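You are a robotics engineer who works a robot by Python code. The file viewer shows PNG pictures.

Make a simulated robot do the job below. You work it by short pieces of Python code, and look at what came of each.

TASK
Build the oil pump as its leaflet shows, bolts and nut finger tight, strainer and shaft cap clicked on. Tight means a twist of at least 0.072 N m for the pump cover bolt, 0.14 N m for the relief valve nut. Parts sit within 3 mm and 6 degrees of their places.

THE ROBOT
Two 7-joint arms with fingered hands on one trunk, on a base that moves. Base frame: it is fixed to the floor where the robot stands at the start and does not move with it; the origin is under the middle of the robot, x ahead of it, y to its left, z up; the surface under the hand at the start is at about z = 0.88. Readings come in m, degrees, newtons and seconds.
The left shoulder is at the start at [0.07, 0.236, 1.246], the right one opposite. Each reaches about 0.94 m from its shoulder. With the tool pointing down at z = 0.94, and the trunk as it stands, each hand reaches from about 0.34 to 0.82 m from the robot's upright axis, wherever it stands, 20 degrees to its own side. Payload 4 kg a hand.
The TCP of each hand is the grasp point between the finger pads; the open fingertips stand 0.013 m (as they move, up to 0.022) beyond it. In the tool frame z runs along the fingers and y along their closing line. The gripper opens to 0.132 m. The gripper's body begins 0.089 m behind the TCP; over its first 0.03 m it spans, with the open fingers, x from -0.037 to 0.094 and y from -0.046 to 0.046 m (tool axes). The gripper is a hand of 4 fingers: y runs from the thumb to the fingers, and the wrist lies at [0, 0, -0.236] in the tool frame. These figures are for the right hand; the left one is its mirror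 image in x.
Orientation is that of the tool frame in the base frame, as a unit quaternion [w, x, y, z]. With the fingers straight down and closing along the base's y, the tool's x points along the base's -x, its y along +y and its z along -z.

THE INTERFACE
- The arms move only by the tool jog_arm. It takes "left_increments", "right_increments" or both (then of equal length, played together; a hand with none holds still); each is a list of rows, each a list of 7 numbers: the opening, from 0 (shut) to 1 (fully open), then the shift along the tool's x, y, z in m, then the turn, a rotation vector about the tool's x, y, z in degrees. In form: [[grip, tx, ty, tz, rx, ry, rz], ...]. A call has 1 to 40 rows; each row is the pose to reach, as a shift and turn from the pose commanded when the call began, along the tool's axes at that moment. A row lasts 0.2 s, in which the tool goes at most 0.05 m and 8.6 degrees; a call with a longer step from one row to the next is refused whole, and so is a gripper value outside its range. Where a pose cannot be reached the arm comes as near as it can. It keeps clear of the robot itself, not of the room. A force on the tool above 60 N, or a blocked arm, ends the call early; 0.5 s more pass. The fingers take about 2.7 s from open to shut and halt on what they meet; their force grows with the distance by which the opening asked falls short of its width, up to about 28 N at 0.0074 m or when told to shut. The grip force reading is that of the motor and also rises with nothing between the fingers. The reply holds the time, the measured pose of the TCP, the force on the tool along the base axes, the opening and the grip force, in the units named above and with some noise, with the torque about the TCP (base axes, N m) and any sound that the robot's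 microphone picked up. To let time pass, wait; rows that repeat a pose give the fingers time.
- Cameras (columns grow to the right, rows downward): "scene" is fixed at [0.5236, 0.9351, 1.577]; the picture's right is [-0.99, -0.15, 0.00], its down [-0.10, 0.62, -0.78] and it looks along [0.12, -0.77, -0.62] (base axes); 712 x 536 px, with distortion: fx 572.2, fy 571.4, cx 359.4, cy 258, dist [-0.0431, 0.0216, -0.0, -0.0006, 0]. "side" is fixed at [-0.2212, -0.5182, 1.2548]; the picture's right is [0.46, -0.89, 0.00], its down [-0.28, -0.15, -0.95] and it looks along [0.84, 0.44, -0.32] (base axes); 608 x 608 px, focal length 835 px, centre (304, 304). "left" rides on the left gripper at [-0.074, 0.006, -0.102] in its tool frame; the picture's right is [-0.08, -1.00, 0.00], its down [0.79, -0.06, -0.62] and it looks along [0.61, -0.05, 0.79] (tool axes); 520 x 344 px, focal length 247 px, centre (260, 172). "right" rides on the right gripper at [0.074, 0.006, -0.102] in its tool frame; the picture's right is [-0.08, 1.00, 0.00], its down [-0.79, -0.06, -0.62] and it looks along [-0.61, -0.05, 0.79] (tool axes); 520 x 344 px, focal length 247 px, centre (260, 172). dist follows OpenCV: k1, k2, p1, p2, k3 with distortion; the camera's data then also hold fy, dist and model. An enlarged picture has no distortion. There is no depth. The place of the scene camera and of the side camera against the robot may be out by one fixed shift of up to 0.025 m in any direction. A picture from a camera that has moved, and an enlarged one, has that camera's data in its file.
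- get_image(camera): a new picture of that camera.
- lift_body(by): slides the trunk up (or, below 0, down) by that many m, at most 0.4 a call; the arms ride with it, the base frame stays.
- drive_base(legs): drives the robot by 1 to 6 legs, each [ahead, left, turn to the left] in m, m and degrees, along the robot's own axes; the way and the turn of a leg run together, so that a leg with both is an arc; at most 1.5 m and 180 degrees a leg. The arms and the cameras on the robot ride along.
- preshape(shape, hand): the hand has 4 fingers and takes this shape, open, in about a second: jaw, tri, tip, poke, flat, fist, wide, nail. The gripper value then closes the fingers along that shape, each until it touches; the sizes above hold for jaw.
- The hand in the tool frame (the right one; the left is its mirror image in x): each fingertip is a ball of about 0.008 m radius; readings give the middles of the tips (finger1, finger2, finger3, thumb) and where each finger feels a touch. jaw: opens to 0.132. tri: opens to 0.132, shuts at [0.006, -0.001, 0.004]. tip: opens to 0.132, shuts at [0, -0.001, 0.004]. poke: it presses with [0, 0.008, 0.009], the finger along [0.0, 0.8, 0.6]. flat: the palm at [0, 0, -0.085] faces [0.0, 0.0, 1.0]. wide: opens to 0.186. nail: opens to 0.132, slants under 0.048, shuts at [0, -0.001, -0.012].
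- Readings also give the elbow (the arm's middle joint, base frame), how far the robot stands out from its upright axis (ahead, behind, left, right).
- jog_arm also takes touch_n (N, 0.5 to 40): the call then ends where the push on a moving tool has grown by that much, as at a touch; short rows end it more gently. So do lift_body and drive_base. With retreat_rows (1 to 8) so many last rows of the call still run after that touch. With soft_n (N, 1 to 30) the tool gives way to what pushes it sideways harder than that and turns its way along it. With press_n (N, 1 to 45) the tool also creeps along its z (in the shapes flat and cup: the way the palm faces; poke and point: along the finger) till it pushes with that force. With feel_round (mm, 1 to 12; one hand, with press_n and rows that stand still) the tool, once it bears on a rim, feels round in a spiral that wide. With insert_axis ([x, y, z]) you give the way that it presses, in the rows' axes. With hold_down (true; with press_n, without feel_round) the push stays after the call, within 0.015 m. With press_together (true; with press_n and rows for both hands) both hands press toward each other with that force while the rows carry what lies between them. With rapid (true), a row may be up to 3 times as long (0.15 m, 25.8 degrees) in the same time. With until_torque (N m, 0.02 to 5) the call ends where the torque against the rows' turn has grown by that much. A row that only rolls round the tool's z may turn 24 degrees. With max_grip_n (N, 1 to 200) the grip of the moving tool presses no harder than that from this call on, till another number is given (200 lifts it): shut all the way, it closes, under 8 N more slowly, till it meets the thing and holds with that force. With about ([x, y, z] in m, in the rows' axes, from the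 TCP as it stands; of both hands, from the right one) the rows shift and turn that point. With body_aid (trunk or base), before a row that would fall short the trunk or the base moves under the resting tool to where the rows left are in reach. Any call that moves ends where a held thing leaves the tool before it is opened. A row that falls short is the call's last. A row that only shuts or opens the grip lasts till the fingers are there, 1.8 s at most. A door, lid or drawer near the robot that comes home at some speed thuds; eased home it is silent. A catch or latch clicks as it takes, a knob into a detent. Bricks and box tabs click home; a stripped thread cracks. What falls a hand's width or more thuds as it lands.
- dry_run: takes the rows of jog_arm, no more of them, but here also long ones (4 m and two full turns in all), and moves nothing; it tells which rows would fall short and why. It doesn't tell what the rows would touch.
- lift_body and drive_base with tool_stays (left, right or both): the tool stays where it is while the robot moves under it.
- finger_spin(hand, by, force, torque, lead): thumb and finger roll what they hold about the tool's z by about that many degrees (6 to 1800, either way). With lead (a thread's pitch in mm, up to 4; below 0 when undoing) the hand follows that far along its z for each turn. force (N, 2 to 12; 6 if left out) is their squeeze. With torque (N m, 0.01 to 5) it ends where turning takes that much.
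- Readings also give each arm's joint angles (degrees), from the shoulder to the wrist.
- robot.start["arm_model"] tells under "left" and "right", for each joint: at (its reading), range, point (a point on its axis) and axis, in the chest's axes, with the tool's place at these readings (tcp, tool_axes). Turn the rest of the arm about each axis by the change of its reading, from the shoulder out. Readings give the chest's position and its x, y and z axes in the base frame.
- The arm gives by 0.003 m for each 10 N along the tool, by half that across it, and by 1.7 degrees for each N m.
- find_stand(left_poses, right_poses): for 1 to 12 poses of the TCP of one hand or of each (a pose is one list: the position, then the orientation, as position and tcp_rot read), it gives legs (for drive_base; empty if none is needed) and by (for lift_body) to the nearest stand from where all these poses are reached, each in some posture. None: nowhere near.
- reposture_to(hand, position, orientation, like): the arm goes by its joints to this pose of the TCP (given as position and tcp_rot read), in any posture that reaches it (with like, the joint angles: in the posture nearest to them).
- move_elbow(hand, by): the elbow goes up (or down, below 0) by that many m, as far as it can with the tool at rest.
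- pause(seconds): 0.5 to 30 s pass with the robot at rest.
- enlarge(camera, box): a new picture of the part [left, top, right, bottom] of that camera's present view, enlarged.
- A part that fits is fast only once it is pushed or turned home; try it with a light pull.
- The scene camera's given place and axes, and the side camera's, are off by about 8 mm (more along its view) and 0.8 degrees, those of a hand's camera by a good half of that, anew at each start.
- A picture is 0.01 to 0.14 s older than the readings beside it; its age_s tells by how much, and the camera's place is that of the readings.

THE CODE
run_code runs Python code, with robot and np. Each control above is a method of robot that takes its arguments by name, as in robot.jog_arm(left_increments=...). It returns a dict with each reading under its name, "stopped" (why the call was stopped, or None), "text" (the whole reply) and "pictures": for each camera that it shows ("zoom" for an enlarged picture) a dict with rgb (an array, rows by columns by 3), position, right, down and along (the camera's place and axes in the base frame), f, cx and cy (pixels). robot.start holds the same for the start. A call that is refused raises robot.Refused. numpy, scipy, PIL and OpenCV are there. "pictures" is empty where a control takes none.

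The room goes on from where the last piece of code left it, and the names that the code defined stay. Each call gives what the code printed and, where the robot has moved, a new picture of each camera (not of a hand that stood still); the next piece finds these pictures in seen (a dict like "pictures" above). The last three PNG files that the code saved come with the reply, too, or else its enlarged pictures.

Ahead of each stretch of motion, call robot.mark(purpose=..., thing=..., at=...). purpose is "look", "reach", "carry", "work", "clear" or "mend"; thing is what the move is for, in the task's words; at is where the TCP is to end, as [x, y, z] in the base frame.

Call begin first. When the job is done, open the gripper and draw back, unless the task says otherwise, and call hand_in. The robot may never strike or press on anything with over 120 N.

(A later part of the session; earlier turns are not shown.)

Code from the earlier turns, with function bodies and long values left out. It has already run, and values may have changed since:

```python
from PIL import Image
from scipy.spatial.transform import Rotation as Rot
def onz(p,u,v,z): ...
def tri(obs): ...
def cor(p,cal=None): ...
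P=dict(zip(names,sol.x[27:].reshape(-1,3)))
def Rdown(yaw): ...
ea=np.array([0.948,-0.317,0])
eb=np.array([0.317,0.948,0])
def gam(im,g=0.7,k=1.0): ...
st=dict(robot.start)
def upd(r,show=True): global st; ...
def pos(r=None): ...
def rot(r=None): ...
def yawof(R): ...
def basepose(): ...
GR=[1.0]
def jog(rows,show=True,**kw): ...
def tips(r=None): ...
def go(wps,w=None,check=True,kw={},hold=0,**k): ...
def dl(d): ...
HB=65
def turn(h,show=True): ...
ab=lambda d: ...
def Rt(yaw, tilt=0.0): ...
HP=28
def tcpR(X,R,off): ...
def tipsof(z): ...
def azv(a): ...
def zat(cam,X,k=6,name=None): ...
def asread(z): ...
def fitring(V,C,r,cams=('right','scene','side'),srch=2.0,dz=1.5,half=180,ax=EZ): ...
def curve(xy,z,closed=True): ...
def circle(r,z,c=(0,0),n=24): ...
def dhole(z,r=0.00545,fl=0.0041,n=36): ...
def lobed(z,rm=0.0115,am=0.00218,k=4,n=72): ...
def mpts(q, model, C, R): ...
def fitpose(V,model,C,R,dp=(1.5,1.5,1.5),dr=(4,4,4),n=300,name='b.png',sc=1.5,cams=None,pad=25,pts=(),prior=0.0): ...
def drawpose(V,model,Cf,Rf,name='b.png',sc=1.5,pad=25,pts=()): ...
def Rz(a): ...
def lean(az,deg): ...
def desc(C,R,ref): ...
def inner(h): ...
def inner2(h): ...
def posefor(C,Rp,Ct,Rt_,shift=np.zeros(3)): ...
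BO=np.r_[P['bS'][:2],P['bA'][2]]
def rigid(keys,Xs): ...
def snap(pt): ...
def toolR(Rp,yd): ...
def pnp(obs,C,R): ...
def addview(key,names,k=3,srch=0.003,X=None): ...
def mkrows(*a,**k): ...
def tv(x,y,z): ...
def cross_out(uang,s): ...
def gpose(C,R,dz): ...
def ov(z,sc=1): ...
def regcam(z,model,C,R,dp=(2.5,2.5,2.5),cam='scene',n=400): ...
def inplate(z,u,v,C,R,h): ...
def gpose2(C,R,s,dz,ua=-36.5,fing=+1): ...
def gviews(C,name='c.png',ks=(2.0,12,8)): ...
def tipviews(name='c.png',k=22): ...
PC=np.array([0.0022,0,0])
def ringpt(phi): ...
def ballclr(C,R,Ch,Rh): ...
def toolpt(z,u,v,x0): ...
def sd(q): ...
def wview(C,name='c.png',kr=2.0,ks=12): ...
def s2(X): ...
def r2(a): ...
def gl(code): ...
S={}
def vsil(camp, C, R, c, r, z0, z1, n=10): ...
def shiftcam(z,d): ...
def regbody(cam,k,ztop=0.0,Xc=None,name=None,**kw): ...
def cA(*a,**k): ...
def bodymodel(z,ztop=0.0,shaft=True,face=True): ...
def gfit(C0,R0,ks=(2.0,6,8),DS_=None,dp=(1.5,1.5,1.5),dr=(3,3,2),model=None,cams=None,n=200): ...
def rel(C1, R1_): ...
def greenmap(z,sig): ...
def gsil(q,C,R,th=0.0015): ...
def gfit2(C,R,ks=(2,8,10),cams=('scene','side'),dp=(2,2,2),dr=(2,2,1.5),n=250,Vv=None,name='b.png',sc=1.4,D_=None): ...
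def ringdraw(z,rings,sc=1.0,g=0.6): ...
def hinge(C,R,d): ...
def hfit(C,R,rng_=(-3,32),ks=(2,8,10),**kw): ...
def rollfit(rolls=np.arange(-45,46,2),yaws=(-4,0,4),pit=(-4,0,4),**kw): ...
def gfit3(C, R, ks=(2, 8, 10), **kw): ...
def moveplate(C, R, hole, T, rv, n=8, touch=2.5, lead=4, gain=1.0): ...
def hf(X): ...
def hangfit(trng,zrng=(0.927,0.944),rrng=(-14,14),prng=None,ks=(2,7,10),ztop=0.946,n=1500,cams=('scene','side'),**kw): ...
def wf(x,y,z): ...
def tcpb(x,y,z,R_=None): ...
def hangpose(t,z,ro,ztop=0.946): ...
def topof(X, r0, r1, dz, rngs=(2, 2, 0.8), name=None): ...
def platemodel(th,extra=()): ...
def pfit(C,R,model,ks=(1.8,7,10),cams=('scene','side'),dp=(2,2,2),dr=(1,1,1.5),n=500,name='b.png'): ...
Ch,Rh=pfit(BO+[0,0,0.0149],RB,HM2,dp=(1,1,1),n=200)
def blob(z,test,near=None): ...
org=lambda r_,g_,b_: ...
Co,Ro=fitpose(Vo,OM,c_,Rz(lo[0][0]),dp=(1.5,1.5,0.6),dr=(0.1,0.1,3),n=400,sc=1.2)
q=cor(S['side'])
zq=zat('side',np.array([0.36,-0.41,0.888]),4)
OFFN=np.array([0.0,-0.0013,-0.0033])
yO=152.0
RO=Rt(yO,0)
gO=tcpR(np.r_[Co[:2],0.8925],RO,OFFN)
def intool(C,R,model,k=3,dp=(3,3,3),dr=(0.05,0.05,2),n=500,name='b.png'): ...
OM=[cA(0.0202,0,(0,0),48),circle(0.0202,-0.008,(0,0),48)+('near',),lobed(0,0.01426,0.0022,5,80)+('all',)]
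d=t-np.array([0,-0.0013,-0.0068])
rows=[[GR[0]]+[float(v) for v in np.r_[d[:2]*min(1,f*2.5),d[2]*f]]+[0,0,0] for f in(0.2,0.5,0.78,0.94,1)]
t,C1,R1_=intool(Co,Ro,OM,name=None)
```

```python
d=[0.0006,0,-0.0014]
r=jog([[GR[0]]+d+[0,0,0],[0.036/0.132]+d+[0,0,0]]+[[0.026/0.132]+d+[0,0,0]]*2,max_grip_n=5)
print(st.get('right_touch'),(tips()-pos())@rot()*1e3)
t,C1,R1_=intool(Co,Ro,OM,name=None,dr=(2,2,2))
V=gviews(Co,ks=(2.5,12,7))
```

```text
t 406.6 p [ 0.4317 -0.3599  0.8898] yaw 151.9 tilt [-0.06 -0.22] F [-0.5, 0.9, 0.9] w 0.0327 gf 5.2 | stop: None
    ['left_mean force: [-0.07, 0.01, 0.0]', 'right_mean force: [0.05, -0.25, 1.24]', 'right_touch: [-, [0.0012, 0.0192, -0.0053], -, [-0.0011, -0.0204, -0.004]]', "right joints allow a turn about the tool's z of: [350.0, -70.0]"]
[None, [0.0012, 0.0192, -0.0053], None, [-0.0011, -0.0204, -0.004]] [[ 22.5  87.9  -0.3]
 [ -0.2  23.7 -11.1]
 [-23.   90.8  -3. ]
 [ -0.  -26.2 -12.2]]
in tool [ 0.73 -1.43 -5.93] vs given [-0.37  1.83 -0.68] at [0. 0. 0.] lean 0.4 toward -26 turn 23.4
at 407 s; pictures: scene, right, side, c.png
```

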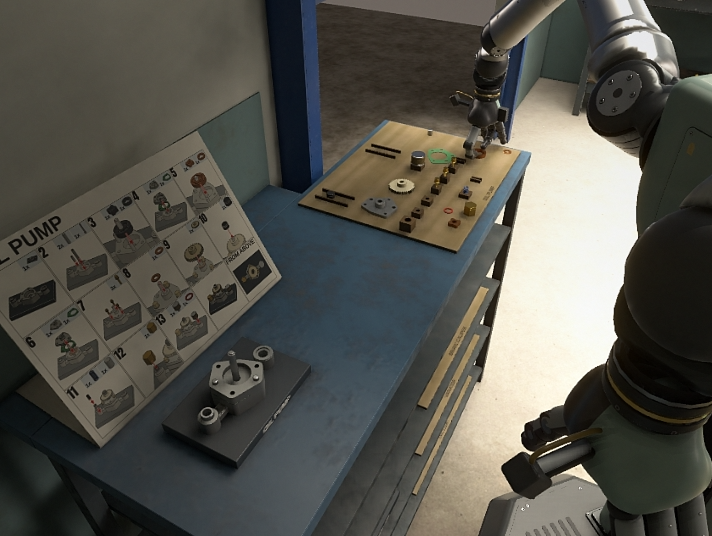

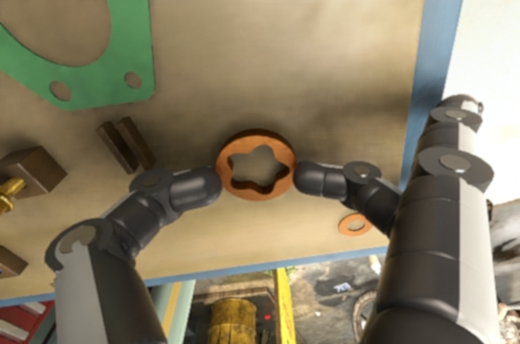

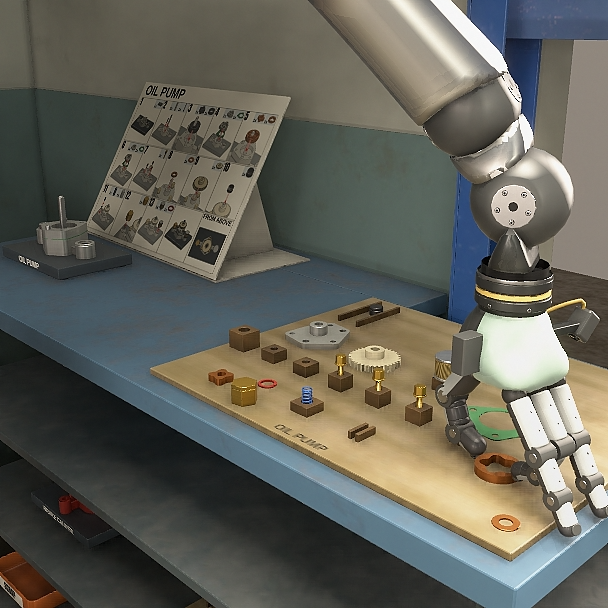

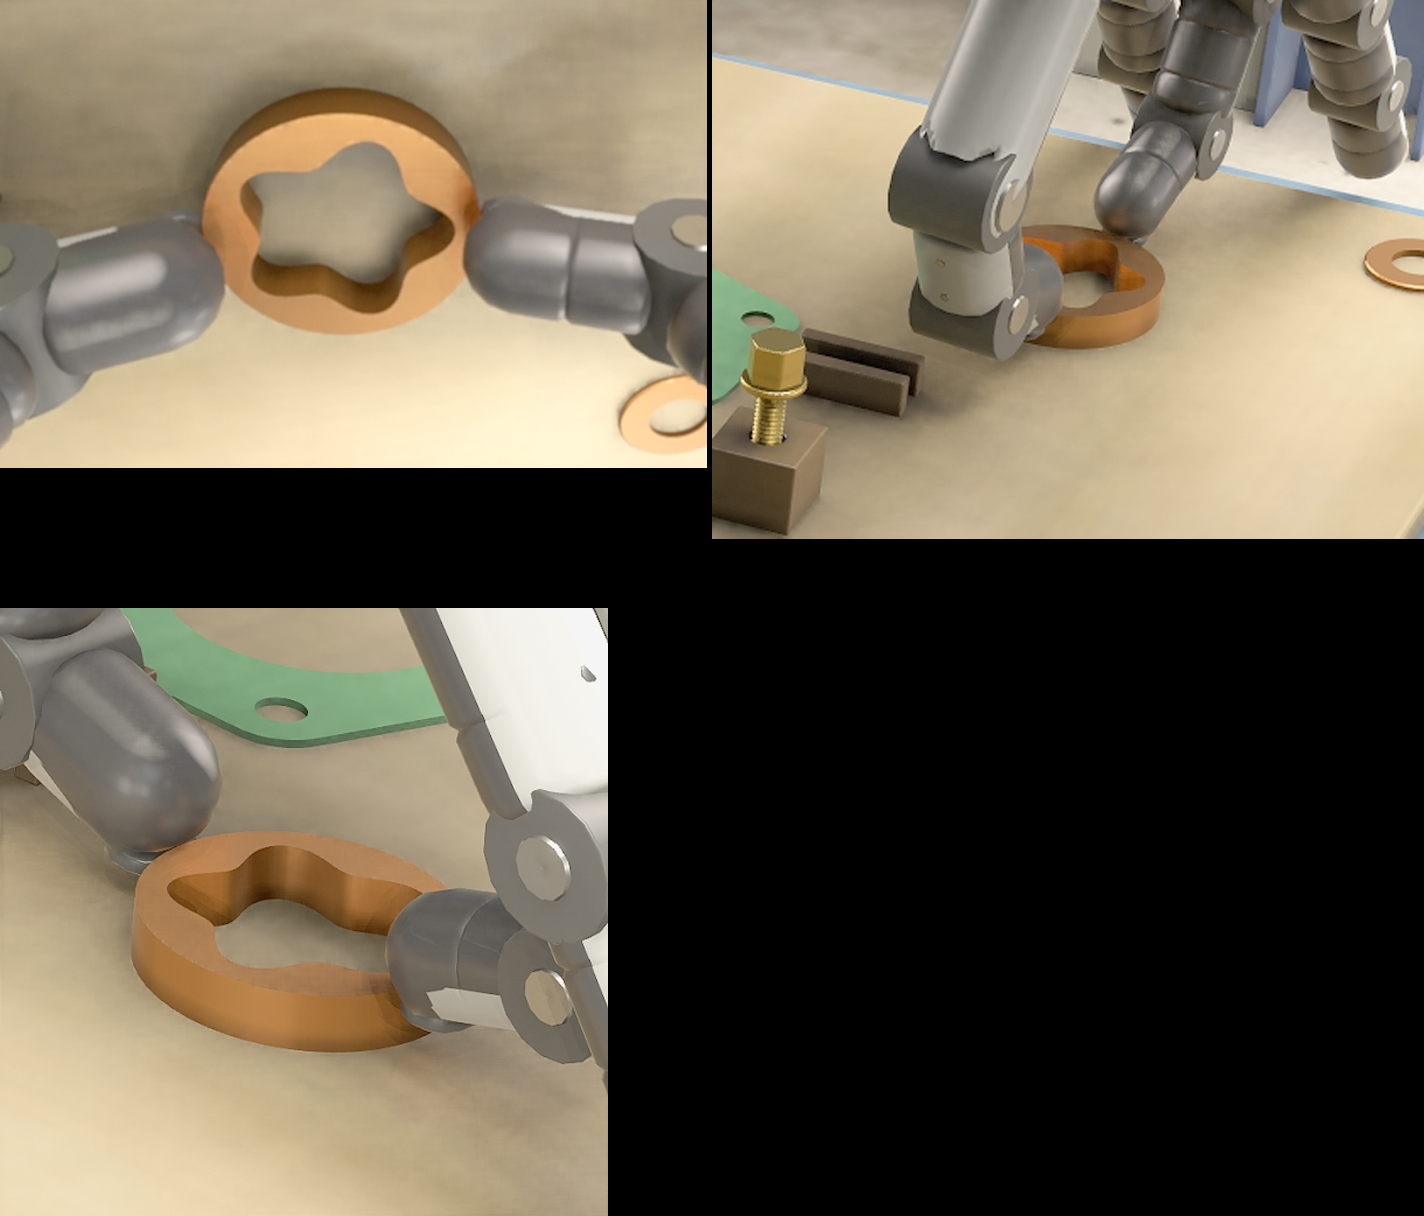

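```python
p0=pos()
robot.mark(purpose='carry',thing='outer rotor',at=[float(v) for v in p0+[0,0,0.015]])
r=jog([[GR[0]]+dl([0,0,z*1e-3])+[0,0,0] for z in (1,3,6.5,10.5,13.5,15)],max_grip_n=4)
print(st.get('right_touch'),(tips()-pos())@rot()*1e3)
t,C1,R1_=intool(Co+[0,0,0.0145],Ro,OM,name='b.png',dr=(5,5,2))
V=gviews(C1,ks=(2.5,12,7))
```

```text
t 408.3 p [ 0.4322 -0.3599  0.9044] yaw 151.9 tilt [-0.03 -0.11] F [-0.5, 0.4, 0.1] w 0.0324 gf 4.0 | stop: None
    ['right_touch: [-, [0.0033, 0.0192, -0.0028], -, [-0.0009, -0.021, -0.0052]]', "right joints allow a turn about the tool's z of: [350.0, -70.0]"]
[None, [0.0033, 0.0192, -0.0028], None, [-0.0009, -0.021, -0.0052]] [[ 23.   89.5  -1.7]
 [ -0.2  23.7 -11.1]
 [-23.6  83.7  -0.4]
 [  0.  -26.2 -12.2]]
in tool [ 0.71 -1.68 -5.49] vs given [ 0.13  2.21 -1.01] at [0. 0. 0.] lean 1.2 toward -141 turn 23.7
at 408 s; pictures: scene, right, side, b.png, c.png
```

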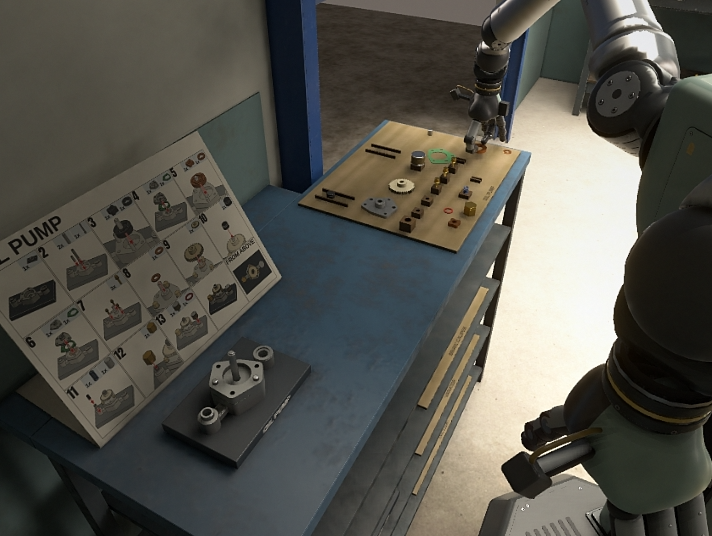

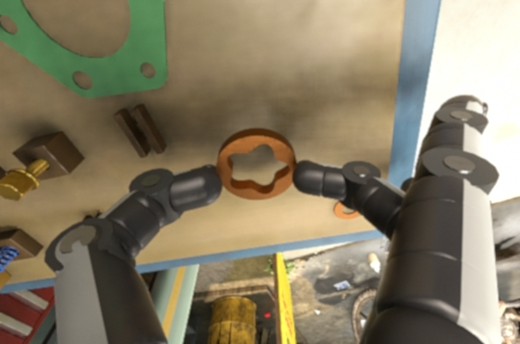

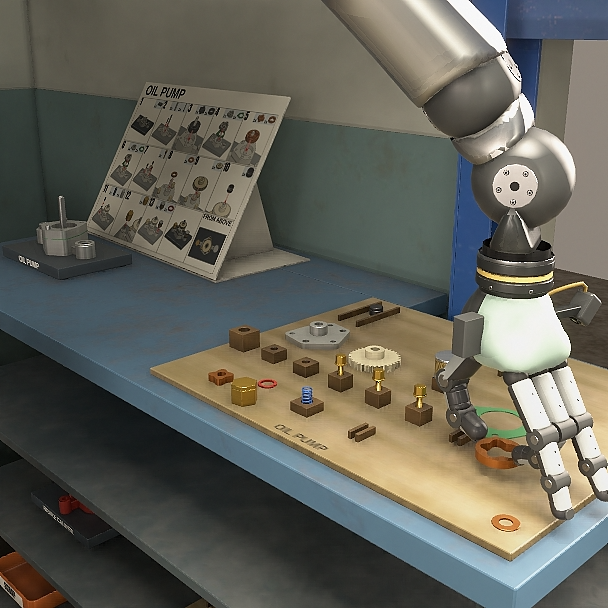

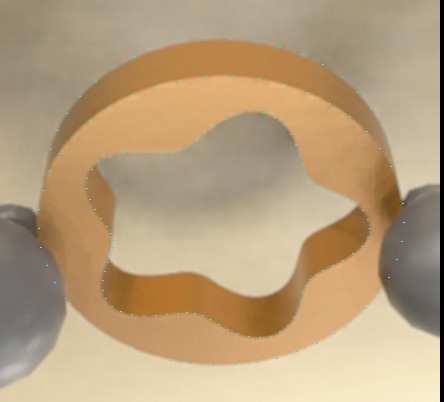

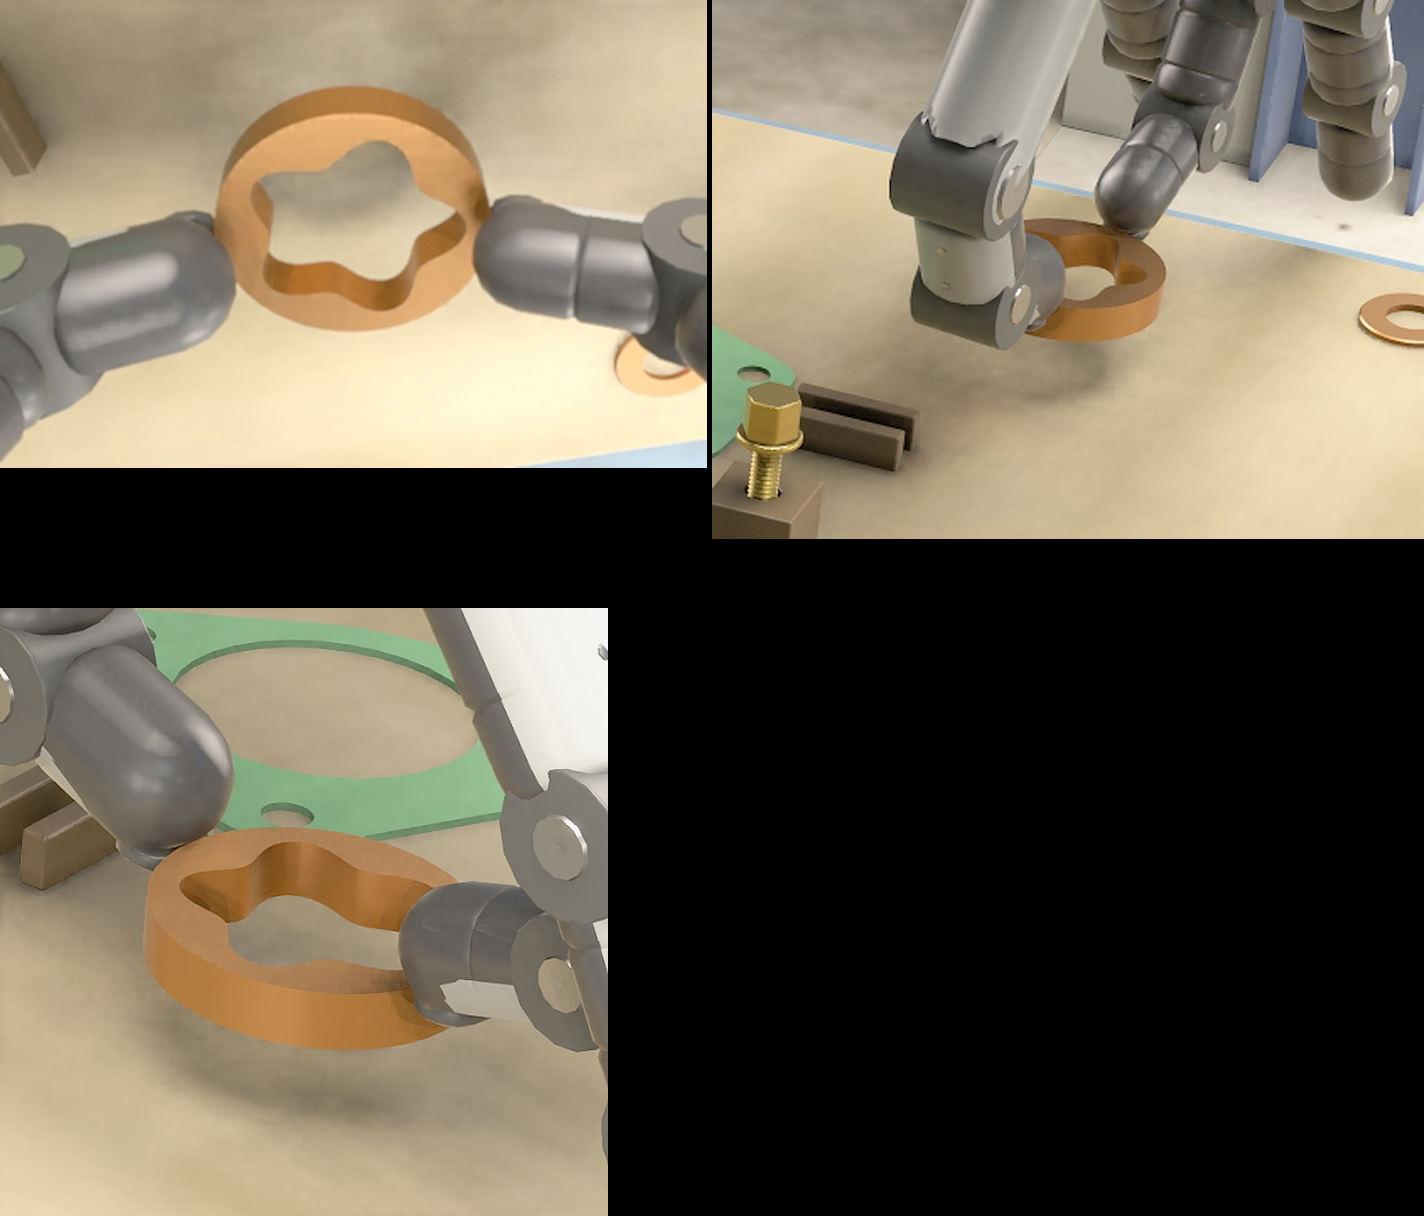

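```python
OT=(t.copy(),rot().T@R1_)
PK2=Ch+Rh@PC;print(PK2)
Rg=Rz(71.0)@OT[1].T;yP=yawof(Rg)%360
SHB=np.array([1.2,0.3,-0.5])*1e-3
g=PK2+[0,0,0.0081+0.0035]-Rg@OT[0]-SHB
robot.mark(purpose='carry',thing='outer rotor',at=[float(v) for v in g-[0,0,0.007]])
p=pos();b=basepose()[:2];q=np.r_[b+azv(-52)[:2]*0.72,0.985]
go([p+[0,0,0.045],q],acc=0.007,vmax=0.03,rnd=0.03,yaw=yP-37,R1=Rot.from_euler('z',-37,degrees=True).as_matrix()@Rg,rspan=(0.3,1))
turn(HB)
assert st.get('right_touch')
go([[g[0],g[1]-0.06,1.012],[g[0],g[1],1.012],[g[0],g[1],1.002]],acc=0.007,vmax=0.03,rnd=0.008,yaw=yP,R1=Rg,rspan=(0,0.7))
C0=pos()+SHB+rot()@OT[0]
Cf,Rf=pfit(C0,rot()@OT[1],OM,ks=(2,10,14),dp=(2.5,2.5,2),dr=(2,2,2));desc(Cf,Rf,PK2)
```

```text
[0.7854 0.4472 0.9406]
t 410.9 p [ 0.5306 -0.2346  0.9848] yaw 162.1 tilt [-0.86 -1.02] F [-0.2, 0.2, -0.2] w 0.0323 gf 3.8 | stop: None
    ['right_touch: [-, [0.0033, 0.019, -0.0032], -, [-0.0007, -0.0214, -0.0043]]', "right joints allow a turn about the tool's z of: [330.0, -60.0]"]
t 413.1 p [0.7805 0.1296 0.9848] yaw -162.3 tilt [-0.13 -1.41] F [0.3, 0.1, -0.7] w 0.0323 gf 4.0 | stop: None
    ['right_touch: [-, [0.0037, 0.0192, -0.0026], -, [-0.0008, -0.0213, -0.0045]]']
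t 416.6 p [0.7849 0.4478 1.0028] yaw -160.9 tilt [ 0.06 -1.04] F [0.6, -0.4, -0.5] w 0.0323 gf 4.3 | stop: None
    ['right_touch: [-, [0.0041, 0.0184, -0.0023], -, [0.0004, -0.0213, -0.0044]]', "right joints allow a turn about the tool's z of: [290.0, -70.0]"]
at [ 2.81  1.62 67.59] lean 1.1 toward -152 turn 73.2
at 417 s; pictures: scene, right, left, side, b.png
```

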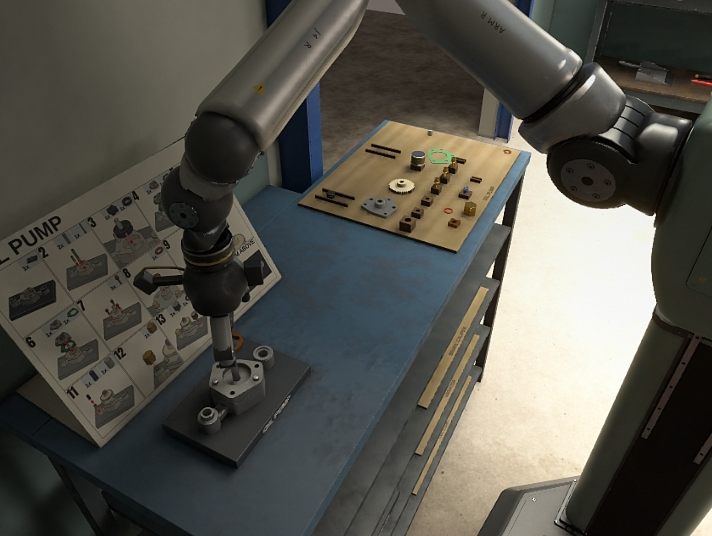

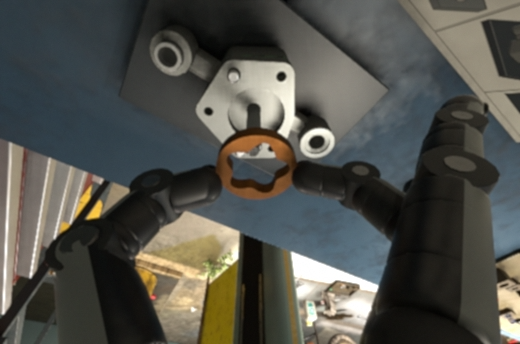

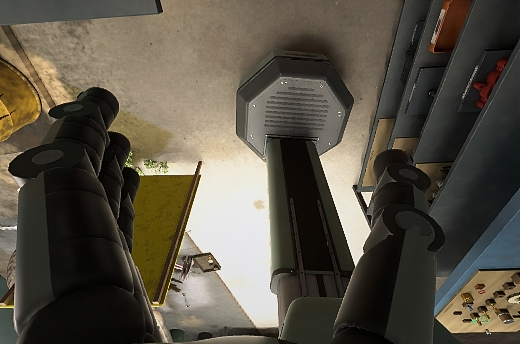

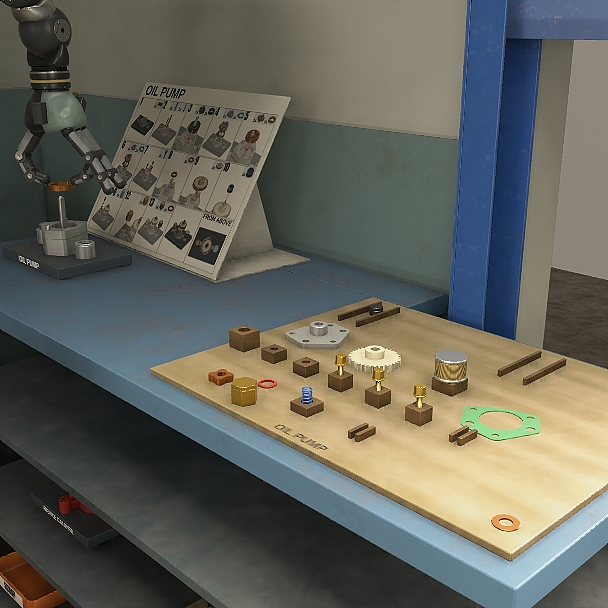

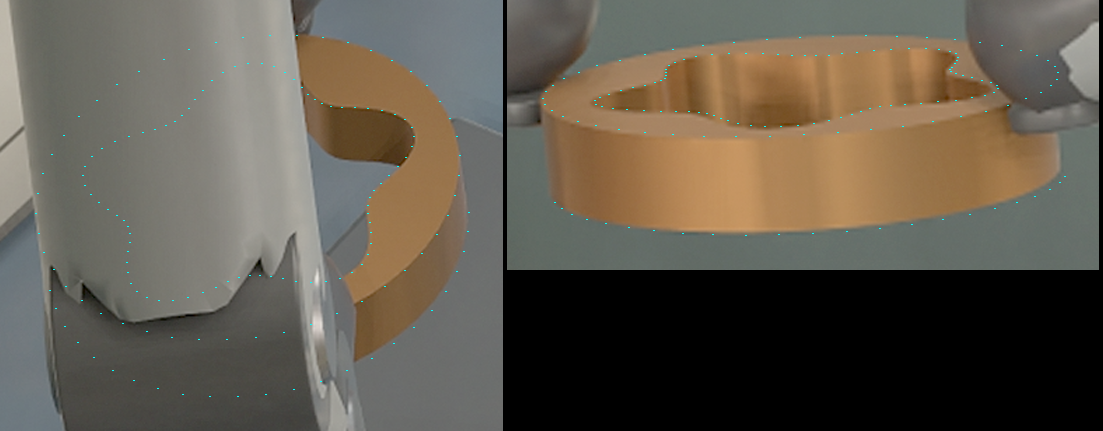

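```python
def movepart(C,R,T,Rt_,fr,lead=3,touch=2.5,gain=1.0,**kw):
    # rows that take the held part from pose (C,R) to (T,Rt_); fr are the shares of the descent
    p0=pos();R0_=rot();d=np.array(T)-C;d[:2]*=gain;rv=Rot.from_matrix(Rt_@R.T).as_rotvec();rows=[]
    for i,f in enumerate(fr,1):
        fl=min(1,i/lead);Rc=Rot.from_rotvec(rv*fl).as_matrix()
        rows.append([GR[0]]+dl(C+np.r_[d[:2]*fl,d[2]*f]+Rc@(p0-C)-p0)+[float(v) for v in np.degrees(R0_.T@rv*fl)])
    r=jog(rows,**(dict(touch_n=touch) if touch else {}),**kw);print(st.get('right_touch'))
    return r,(C+d if not r['stopped'] else C+pos()-p0),Rt_
r,C0,R0=movepart(Cf,Rf,PK2+[0,0,0.0081+0.0025],Rz(71.0),(0.06,0.2,0.4,0.6,0.78,0.91,0.98,1),touch=None)
Cf,Rf=pfit(C0,R0,OM,ks=(2,10,14),dp=(2,2,2),dr=(2,2,2));desc(Cf,Rf,PK2)
```

```text
t 418.4 p [0.7805 0.4438 0.9458] yaw -163.2 tilt [-1.03 -1.66] F [0.4, 0.6, -0.6] w 0.0323 gf 4.0 | stop: None
    ['right_touch: [-, [0.0045, 0.0194, -0.0033], -, [0.0, -0.0206, -0.0041]]', "right joints allow a turn about the tool's z of: [290.0, -80.0]"]
[None, [0.0045, 0.0194, -0.0033], None, [0.0, -0.0206, -0.0041]]
at [ 0.04 -2.32  9.98] lean 0.2 toward 113 turn 69.4
at 418 s; pictures: scene, right, side, b.png
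```

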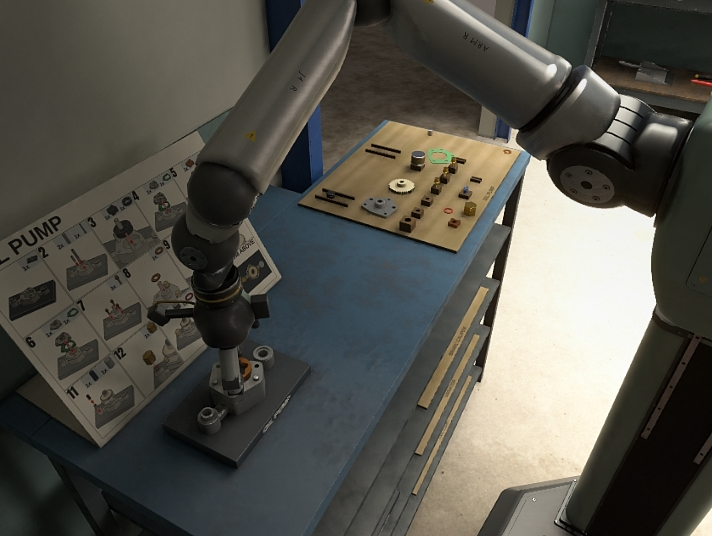

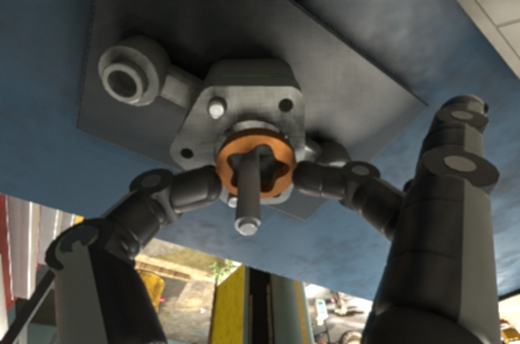

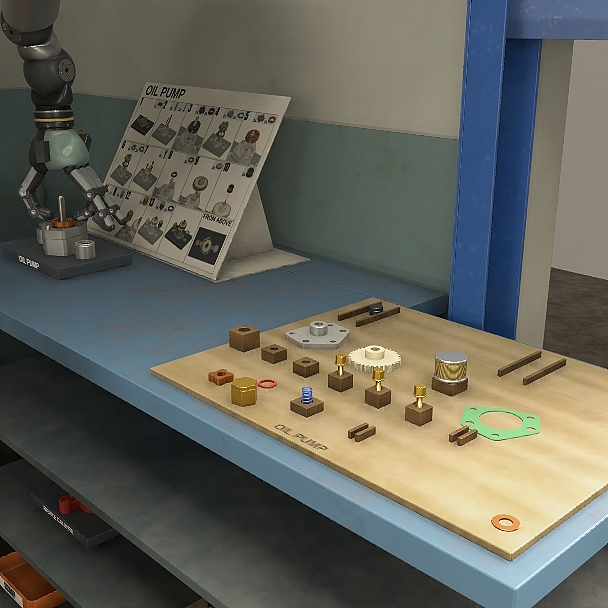

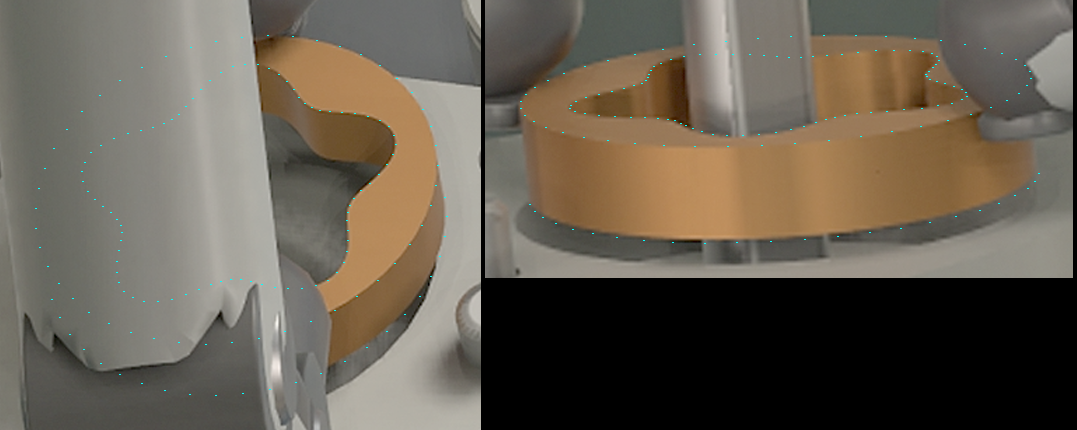

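```python
OM=[cA(0.0200,0,(0,0),48),circle(0.0200,-0.008,(0,0),48)+('near',),lobed(0,0.01426,0.0022,5,80)+('all',)]
r,C0,R0=movepart(Cf,Rf,PK2+[0,0,0.0081+0.001],Rz(70.8),(0.3,0.7,1),lead=3,touch=None,gain=0.85)
Cf,Rf=pfit(C0,R0,OM,ks=(2,10,14),dp=(1.5,1.5,1.5),dr=(1.5,1.5,2));desc(Cf,Rf,PK2)
```

```text
t 419.4 p [0.7814 0.4466 0.944 ] yaw -161.6 tilt [-0.89 -1.65] F [0.8, 0.5, 0.1] w 0.0323 gf 4.3 | stop: None
    ['right_touch: [-, [0.0043, 0.0185, -0.003], -, [-0.0005, -0.0215, -0.0032]]', "right joints allow a turn about the tool's z of: [290.0, -80.0]"]
[None, [0.0043, 0.0185, -0.003], None, [-0.0005, -0.0215, -0.0032]]
at [-0.32  0.76  8.47] lean 0.3 toward 105 turn 71.0
at 419 s; pictures: scene, side, b.png
```

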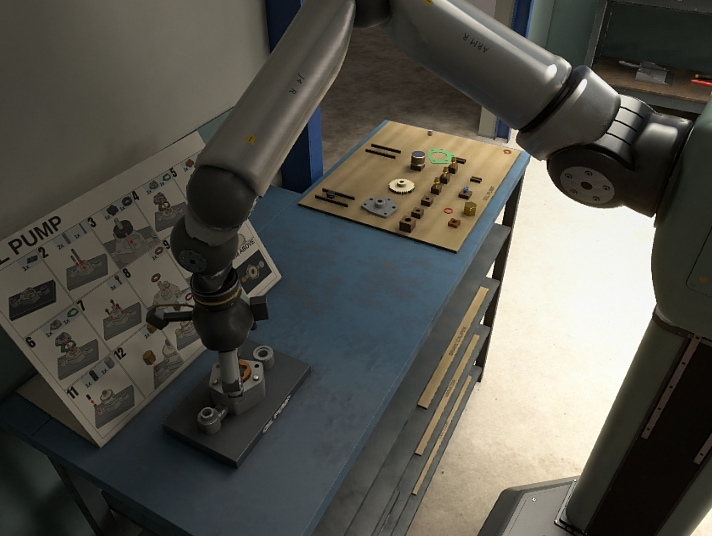

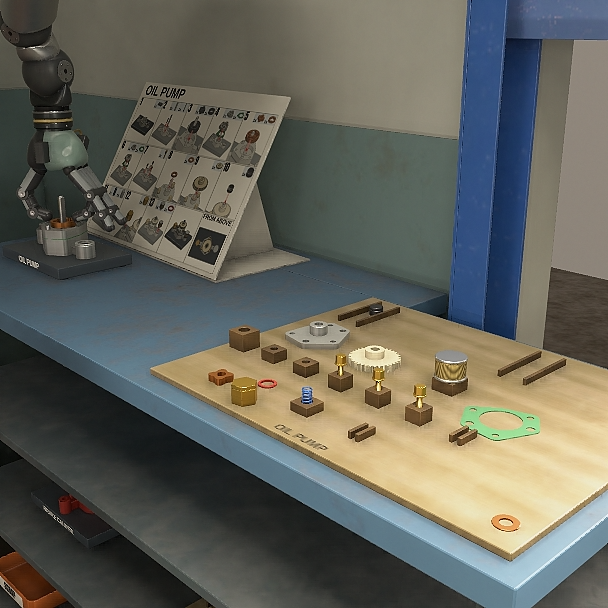

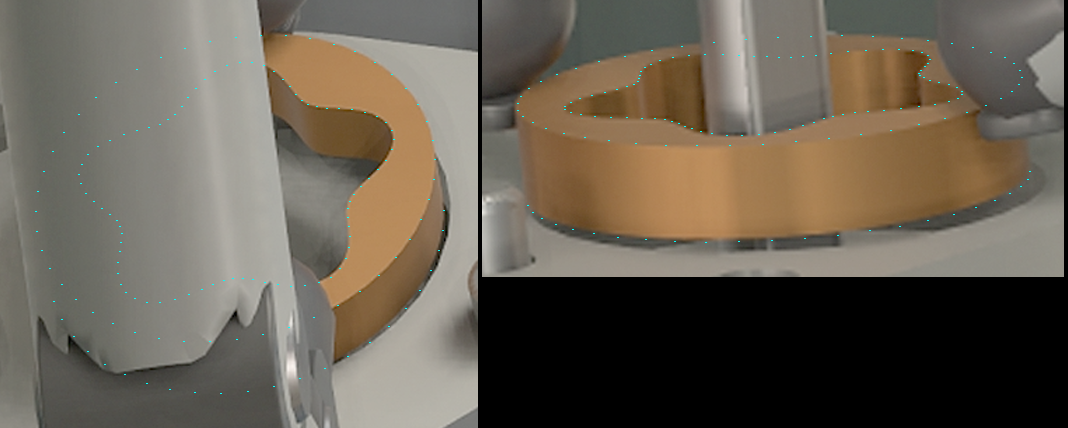

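```python
robot.mark(purpose='carry',thing='outer rotor',at=[float(v) for v in pos()-[0,0,0.0055]])
r,C0,R0=movepart(Cf,Rf,PK2+[0,0,0.0030],Rf,(0,0.05,0.2,0.38,0.58,0.8,1),lead=2,touch=1.5,gain=0.85)
Cf,Rf=pfit(C0,R0,OM[::2],ks=(2,10,14),dp=(1.5,1.5,2.5),dr=(3,3,2));desc(Cf,Rf,PK2)
```

```text
t 421.7 p [0.7797 0.4472 0.9395] yaw -161.6 tilt [-0.78 -1.64] F [-0.1, -0.6, -0.3] w 0.0246 gf 3.6 | stop: stopped in row 7 (right hand): the held thing left the tool; the commanded pose is now the measured one
    ["right joints allow a turn about the tool's z of: [290.0, -80.0]", 'stopped in row 7 (right hand): the held thing left the tool; the commanded pose is now the measured one']
None
at [-1.23  0.71  1.09] lean 1.8 toward 10 turn 72.1
at 422 s; pictures: scene, right, side, b.png
```

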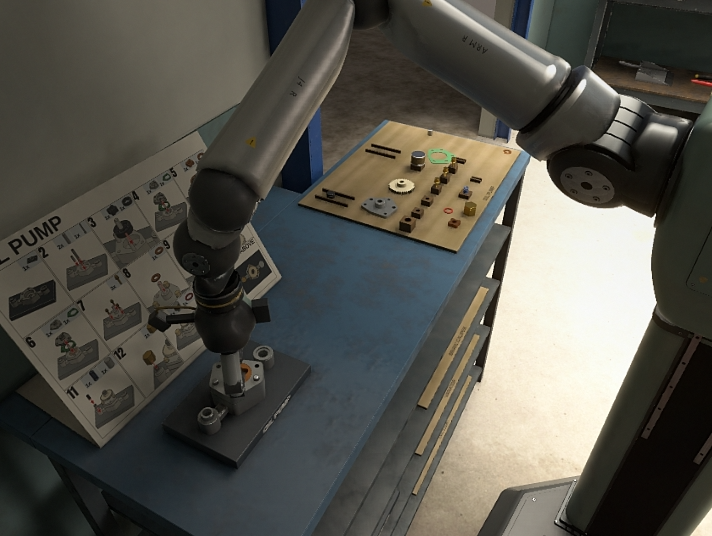

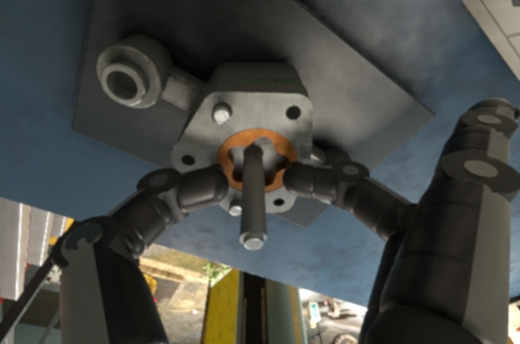

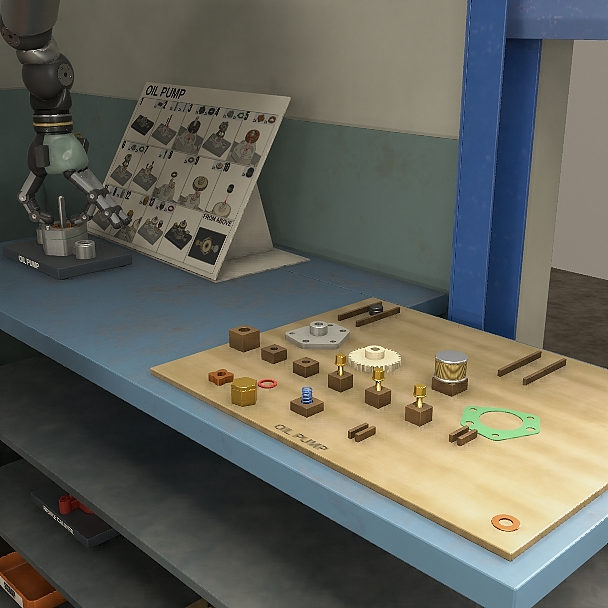

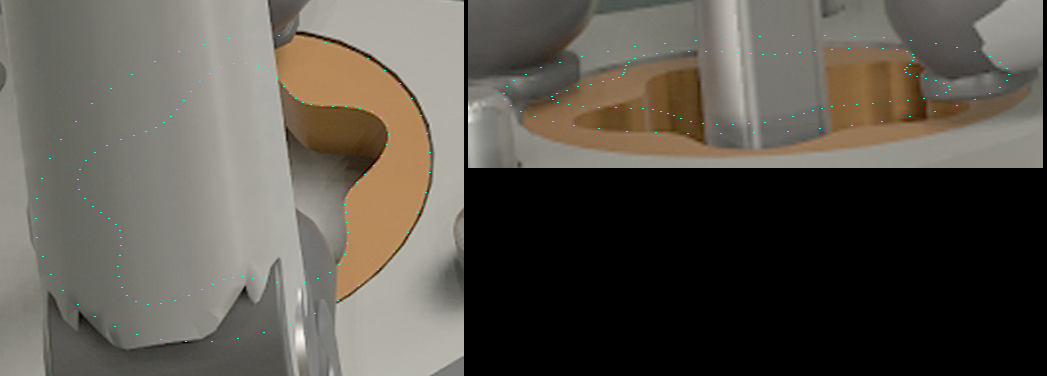

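```python
p=pos();b=basepose()[:2]
q=np.r_[b+azv(-1)[:2]*0.58,1.02]
robot.mark(purpose='clear',thing='outer rotor',at=[float(v) for v in q])
go([p+[0,0,0.066],q],acc=0.008,rnd=0.01,w=0.028,gspan=(0,0.1),yaw=170,R1=Rt(170,0),rspan=(0.35,1))
Ch,Rh=pfit(Ch,Rh,platemodel(0.0134,[cA(0.0207,0,PC[:2],40)]),dp=(1,1,0.5),n=200,name=None);desc(Ch,Rh,BO);PK2=Ch+Rh@PC
Cf,Rf=pfit(PK2-[0,0,0.0003],Rz(71.5),OM[::2],ks=(2,10,14),dp=(0.7,0.7,0.7),dr=(0.5,0.5,4),name='a.png');desc(Cf,Rf,PK2)
X0=np.r_[P['oin'][:2],0.8962]
Vo={'side':zat('side',X0,12),'scene':zat('scene',X0,20)}
X1,e_=tri([(cor(Vo[c]),*blob(Vo[c],org)) for c in Vo]);print(X1,e_);X1[2]=0.8962
IM=[lobed(0)+('all',),dhole(0)+('all',),lobed(-0.008)+('near',)]
Ci,Ri=fitpose(Vo,IM,X1,Rz(111),dp=(1.5,1.5,0.6),dr=(0.1,0.1,12),n=700,sc=1.5);desc(Ci,Ri,X0);print(Ci)
```

```text
t 424.3 p [0.6683 0.3249 1.0196] yaw 169.8 tilt [-0.09  0.24] F [-0.3, 0.3, -0.4] w 0.0275 gf 0.0 | stop: None
    ["right joints allow a turn about the tool's z of: [260.0, -90.0]"]
at [-0.67 -0.37 14.32] lean 0.1 toward 3 turn 249.8
at [ 0.29 -0.11 -0.42] lean 0.2 toward 63 turn 71.9
[ 0.4847 -0.0457  0.8923] [np.float64(6.481715580764392e-06), np.float64(6.481715580887559e-06)]
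at [-0.04  0.03  0.01] lean 0.0 toward 38 turn 112.6
[ 0.4847 -0.0458  0.8962]
at 424 s; pictures: scene, right, side, a.png, b.png
```

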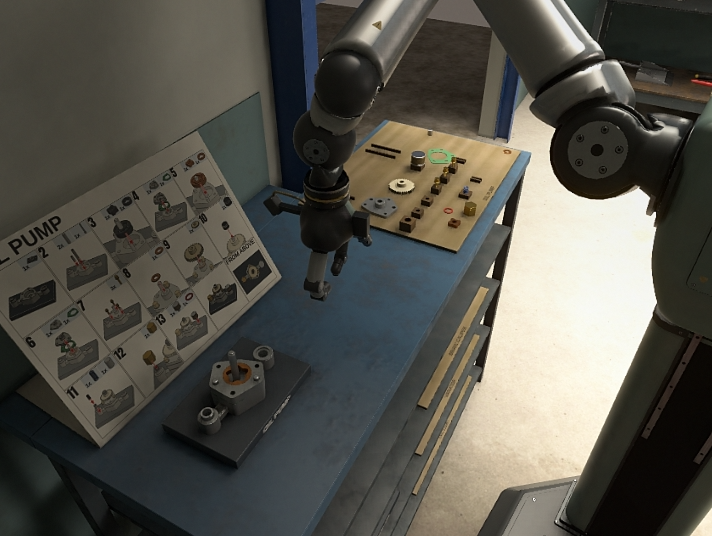

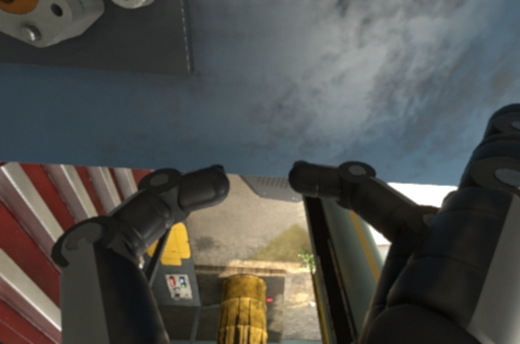

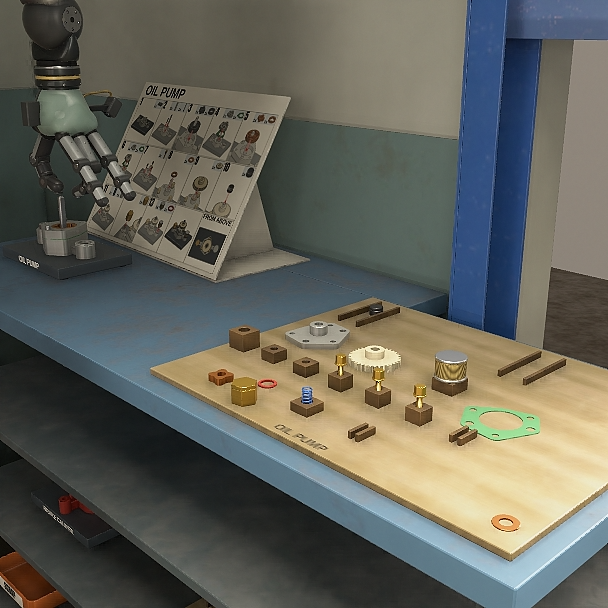

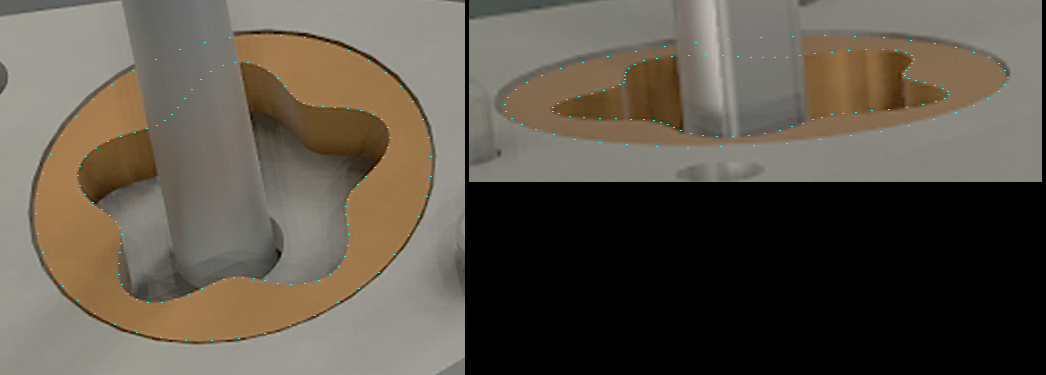

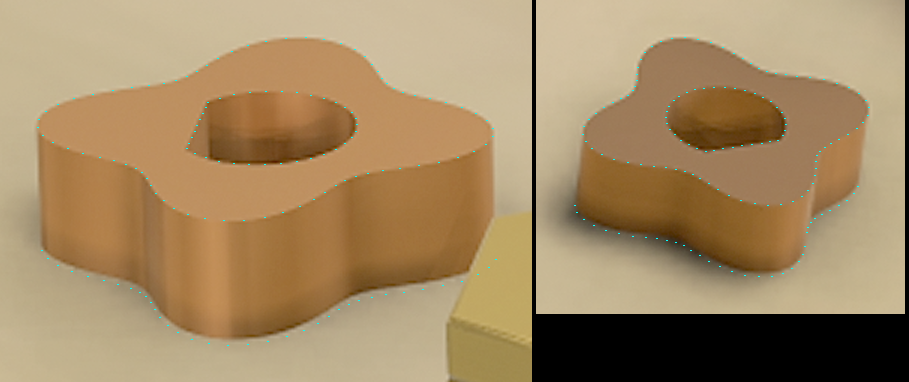

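```python
yI=67.6;RI=Rt(yI,0)
gI=np.array(Ci)-RI@np.array([0,-0.0013,-0.0063])
robot.mark(purpose='reach',thing='inner rotor',at=[float(v) for v in gI])
turn(HP)
go([gI+[0,0,0.05],gI+[0,0,0.011]],w=0.021,yaw=yI,R1=RI,acc=0.008,vmax=0.03,rnd=0.02,rspan=(0,0.75),gspan=(0,0.6),hold=1)
t,C1,R1_=intool(Ci,Ri,IM,k=4)
```

```text
t 426.5 p [ 0.5552 -0.0084  1.0188] yaw 134.8 tilt [-0.06  0.15] F [-0.1, 0.5, -0.6] w 0.0275 gf 0.0 | stop: None
t 429.8 p [ 0.4851 -0.0449  0.9017] yaw 67.7 tilt [0.29 0.19] F [0.3, 0.1, 0.3] w 0.0207 gf 0.0 | stop: None
    ["right joints allow a turn about the tool's z of: [200.0, -140.0]"]
in tool [0.4  0.16 5.41] vs given [-0.1   0.59  0.08] at [0. 0. 0.] lean 1.2 toward -102 turn 112.9
at 430 s; pictures: scene, right, left, side, b.png
```

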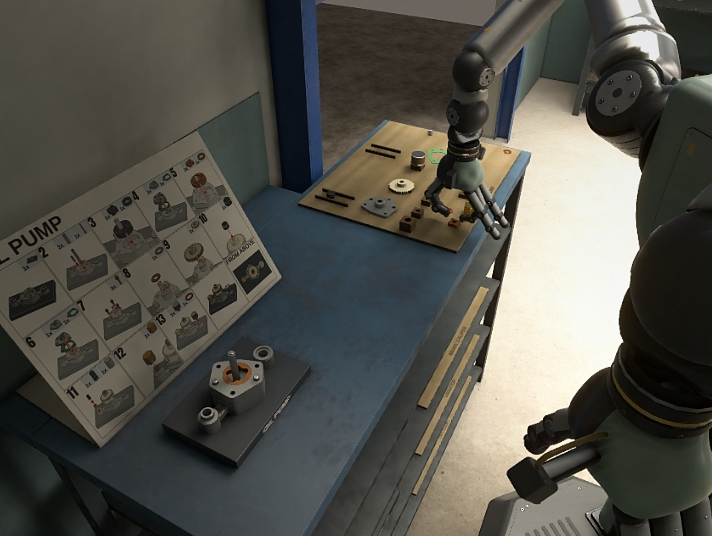

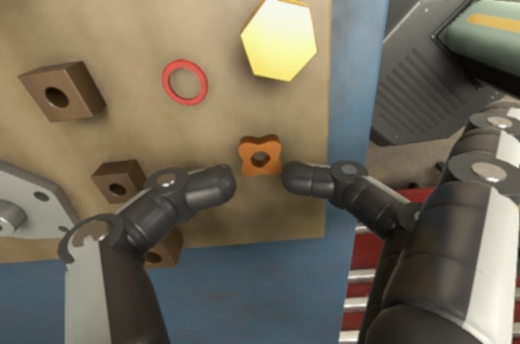

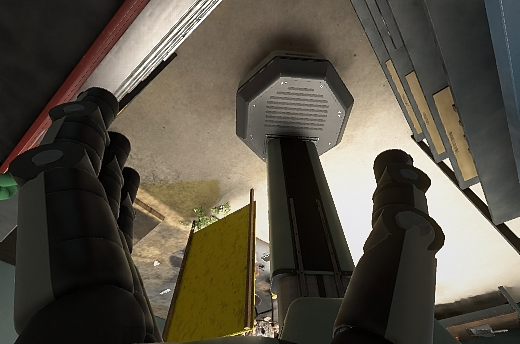

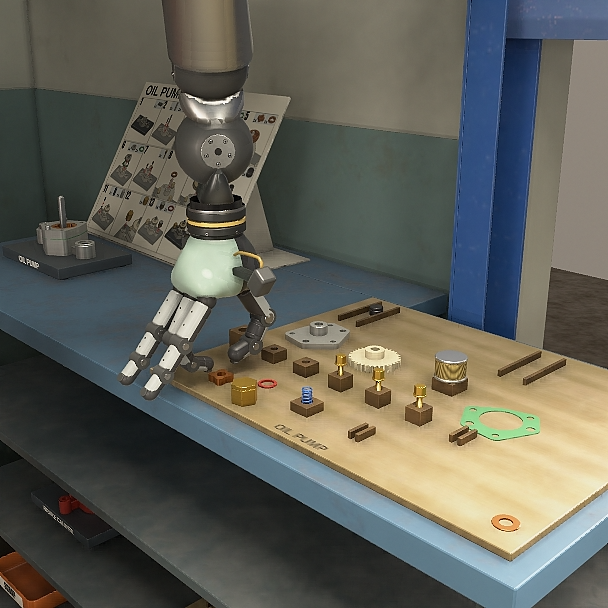

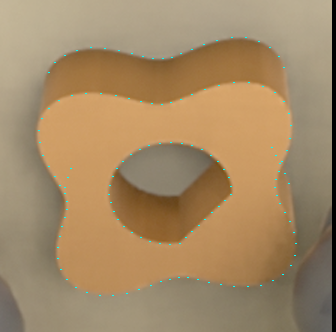

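```python
def sink(t,want,fr=(0.2,0.5,0.78,0.94,1),touch=2):
    d=t-np.array(want)*1e-3
    return jog([[GR[0]]+[float(v) for v in np.r_[d[:2]*min(1,f*2.5),d[2]*f]]+[0,0,0] for f in fr],touch_n=touch)
r=sink(t,(0.3,-1.3,-6.2))
t,C1,R1_=intool(Ci,Ri,IM,k=4,name=None)
V=gviews(Ci,ks=(3.5,16,10))
```

```text
t 431.0 p [ 0.4845 -0.0456  0.8906] yaw 67.7 tilt [0.29 0.19] F [0.0, -0.5, -0.4] w 0.0207 gf 0.0 | stop: None
    ["right joints allow a turn about the tool's z of: [200.0, -140.0]"]
in tool [-0.27 -1.5  -6.59] vs given [1.21 0.23 0.98] at [0. 0. 0.] lean 1.1 toward -122 turn 112.8
at 431 s; pictures: scene, right, side, c.png
```

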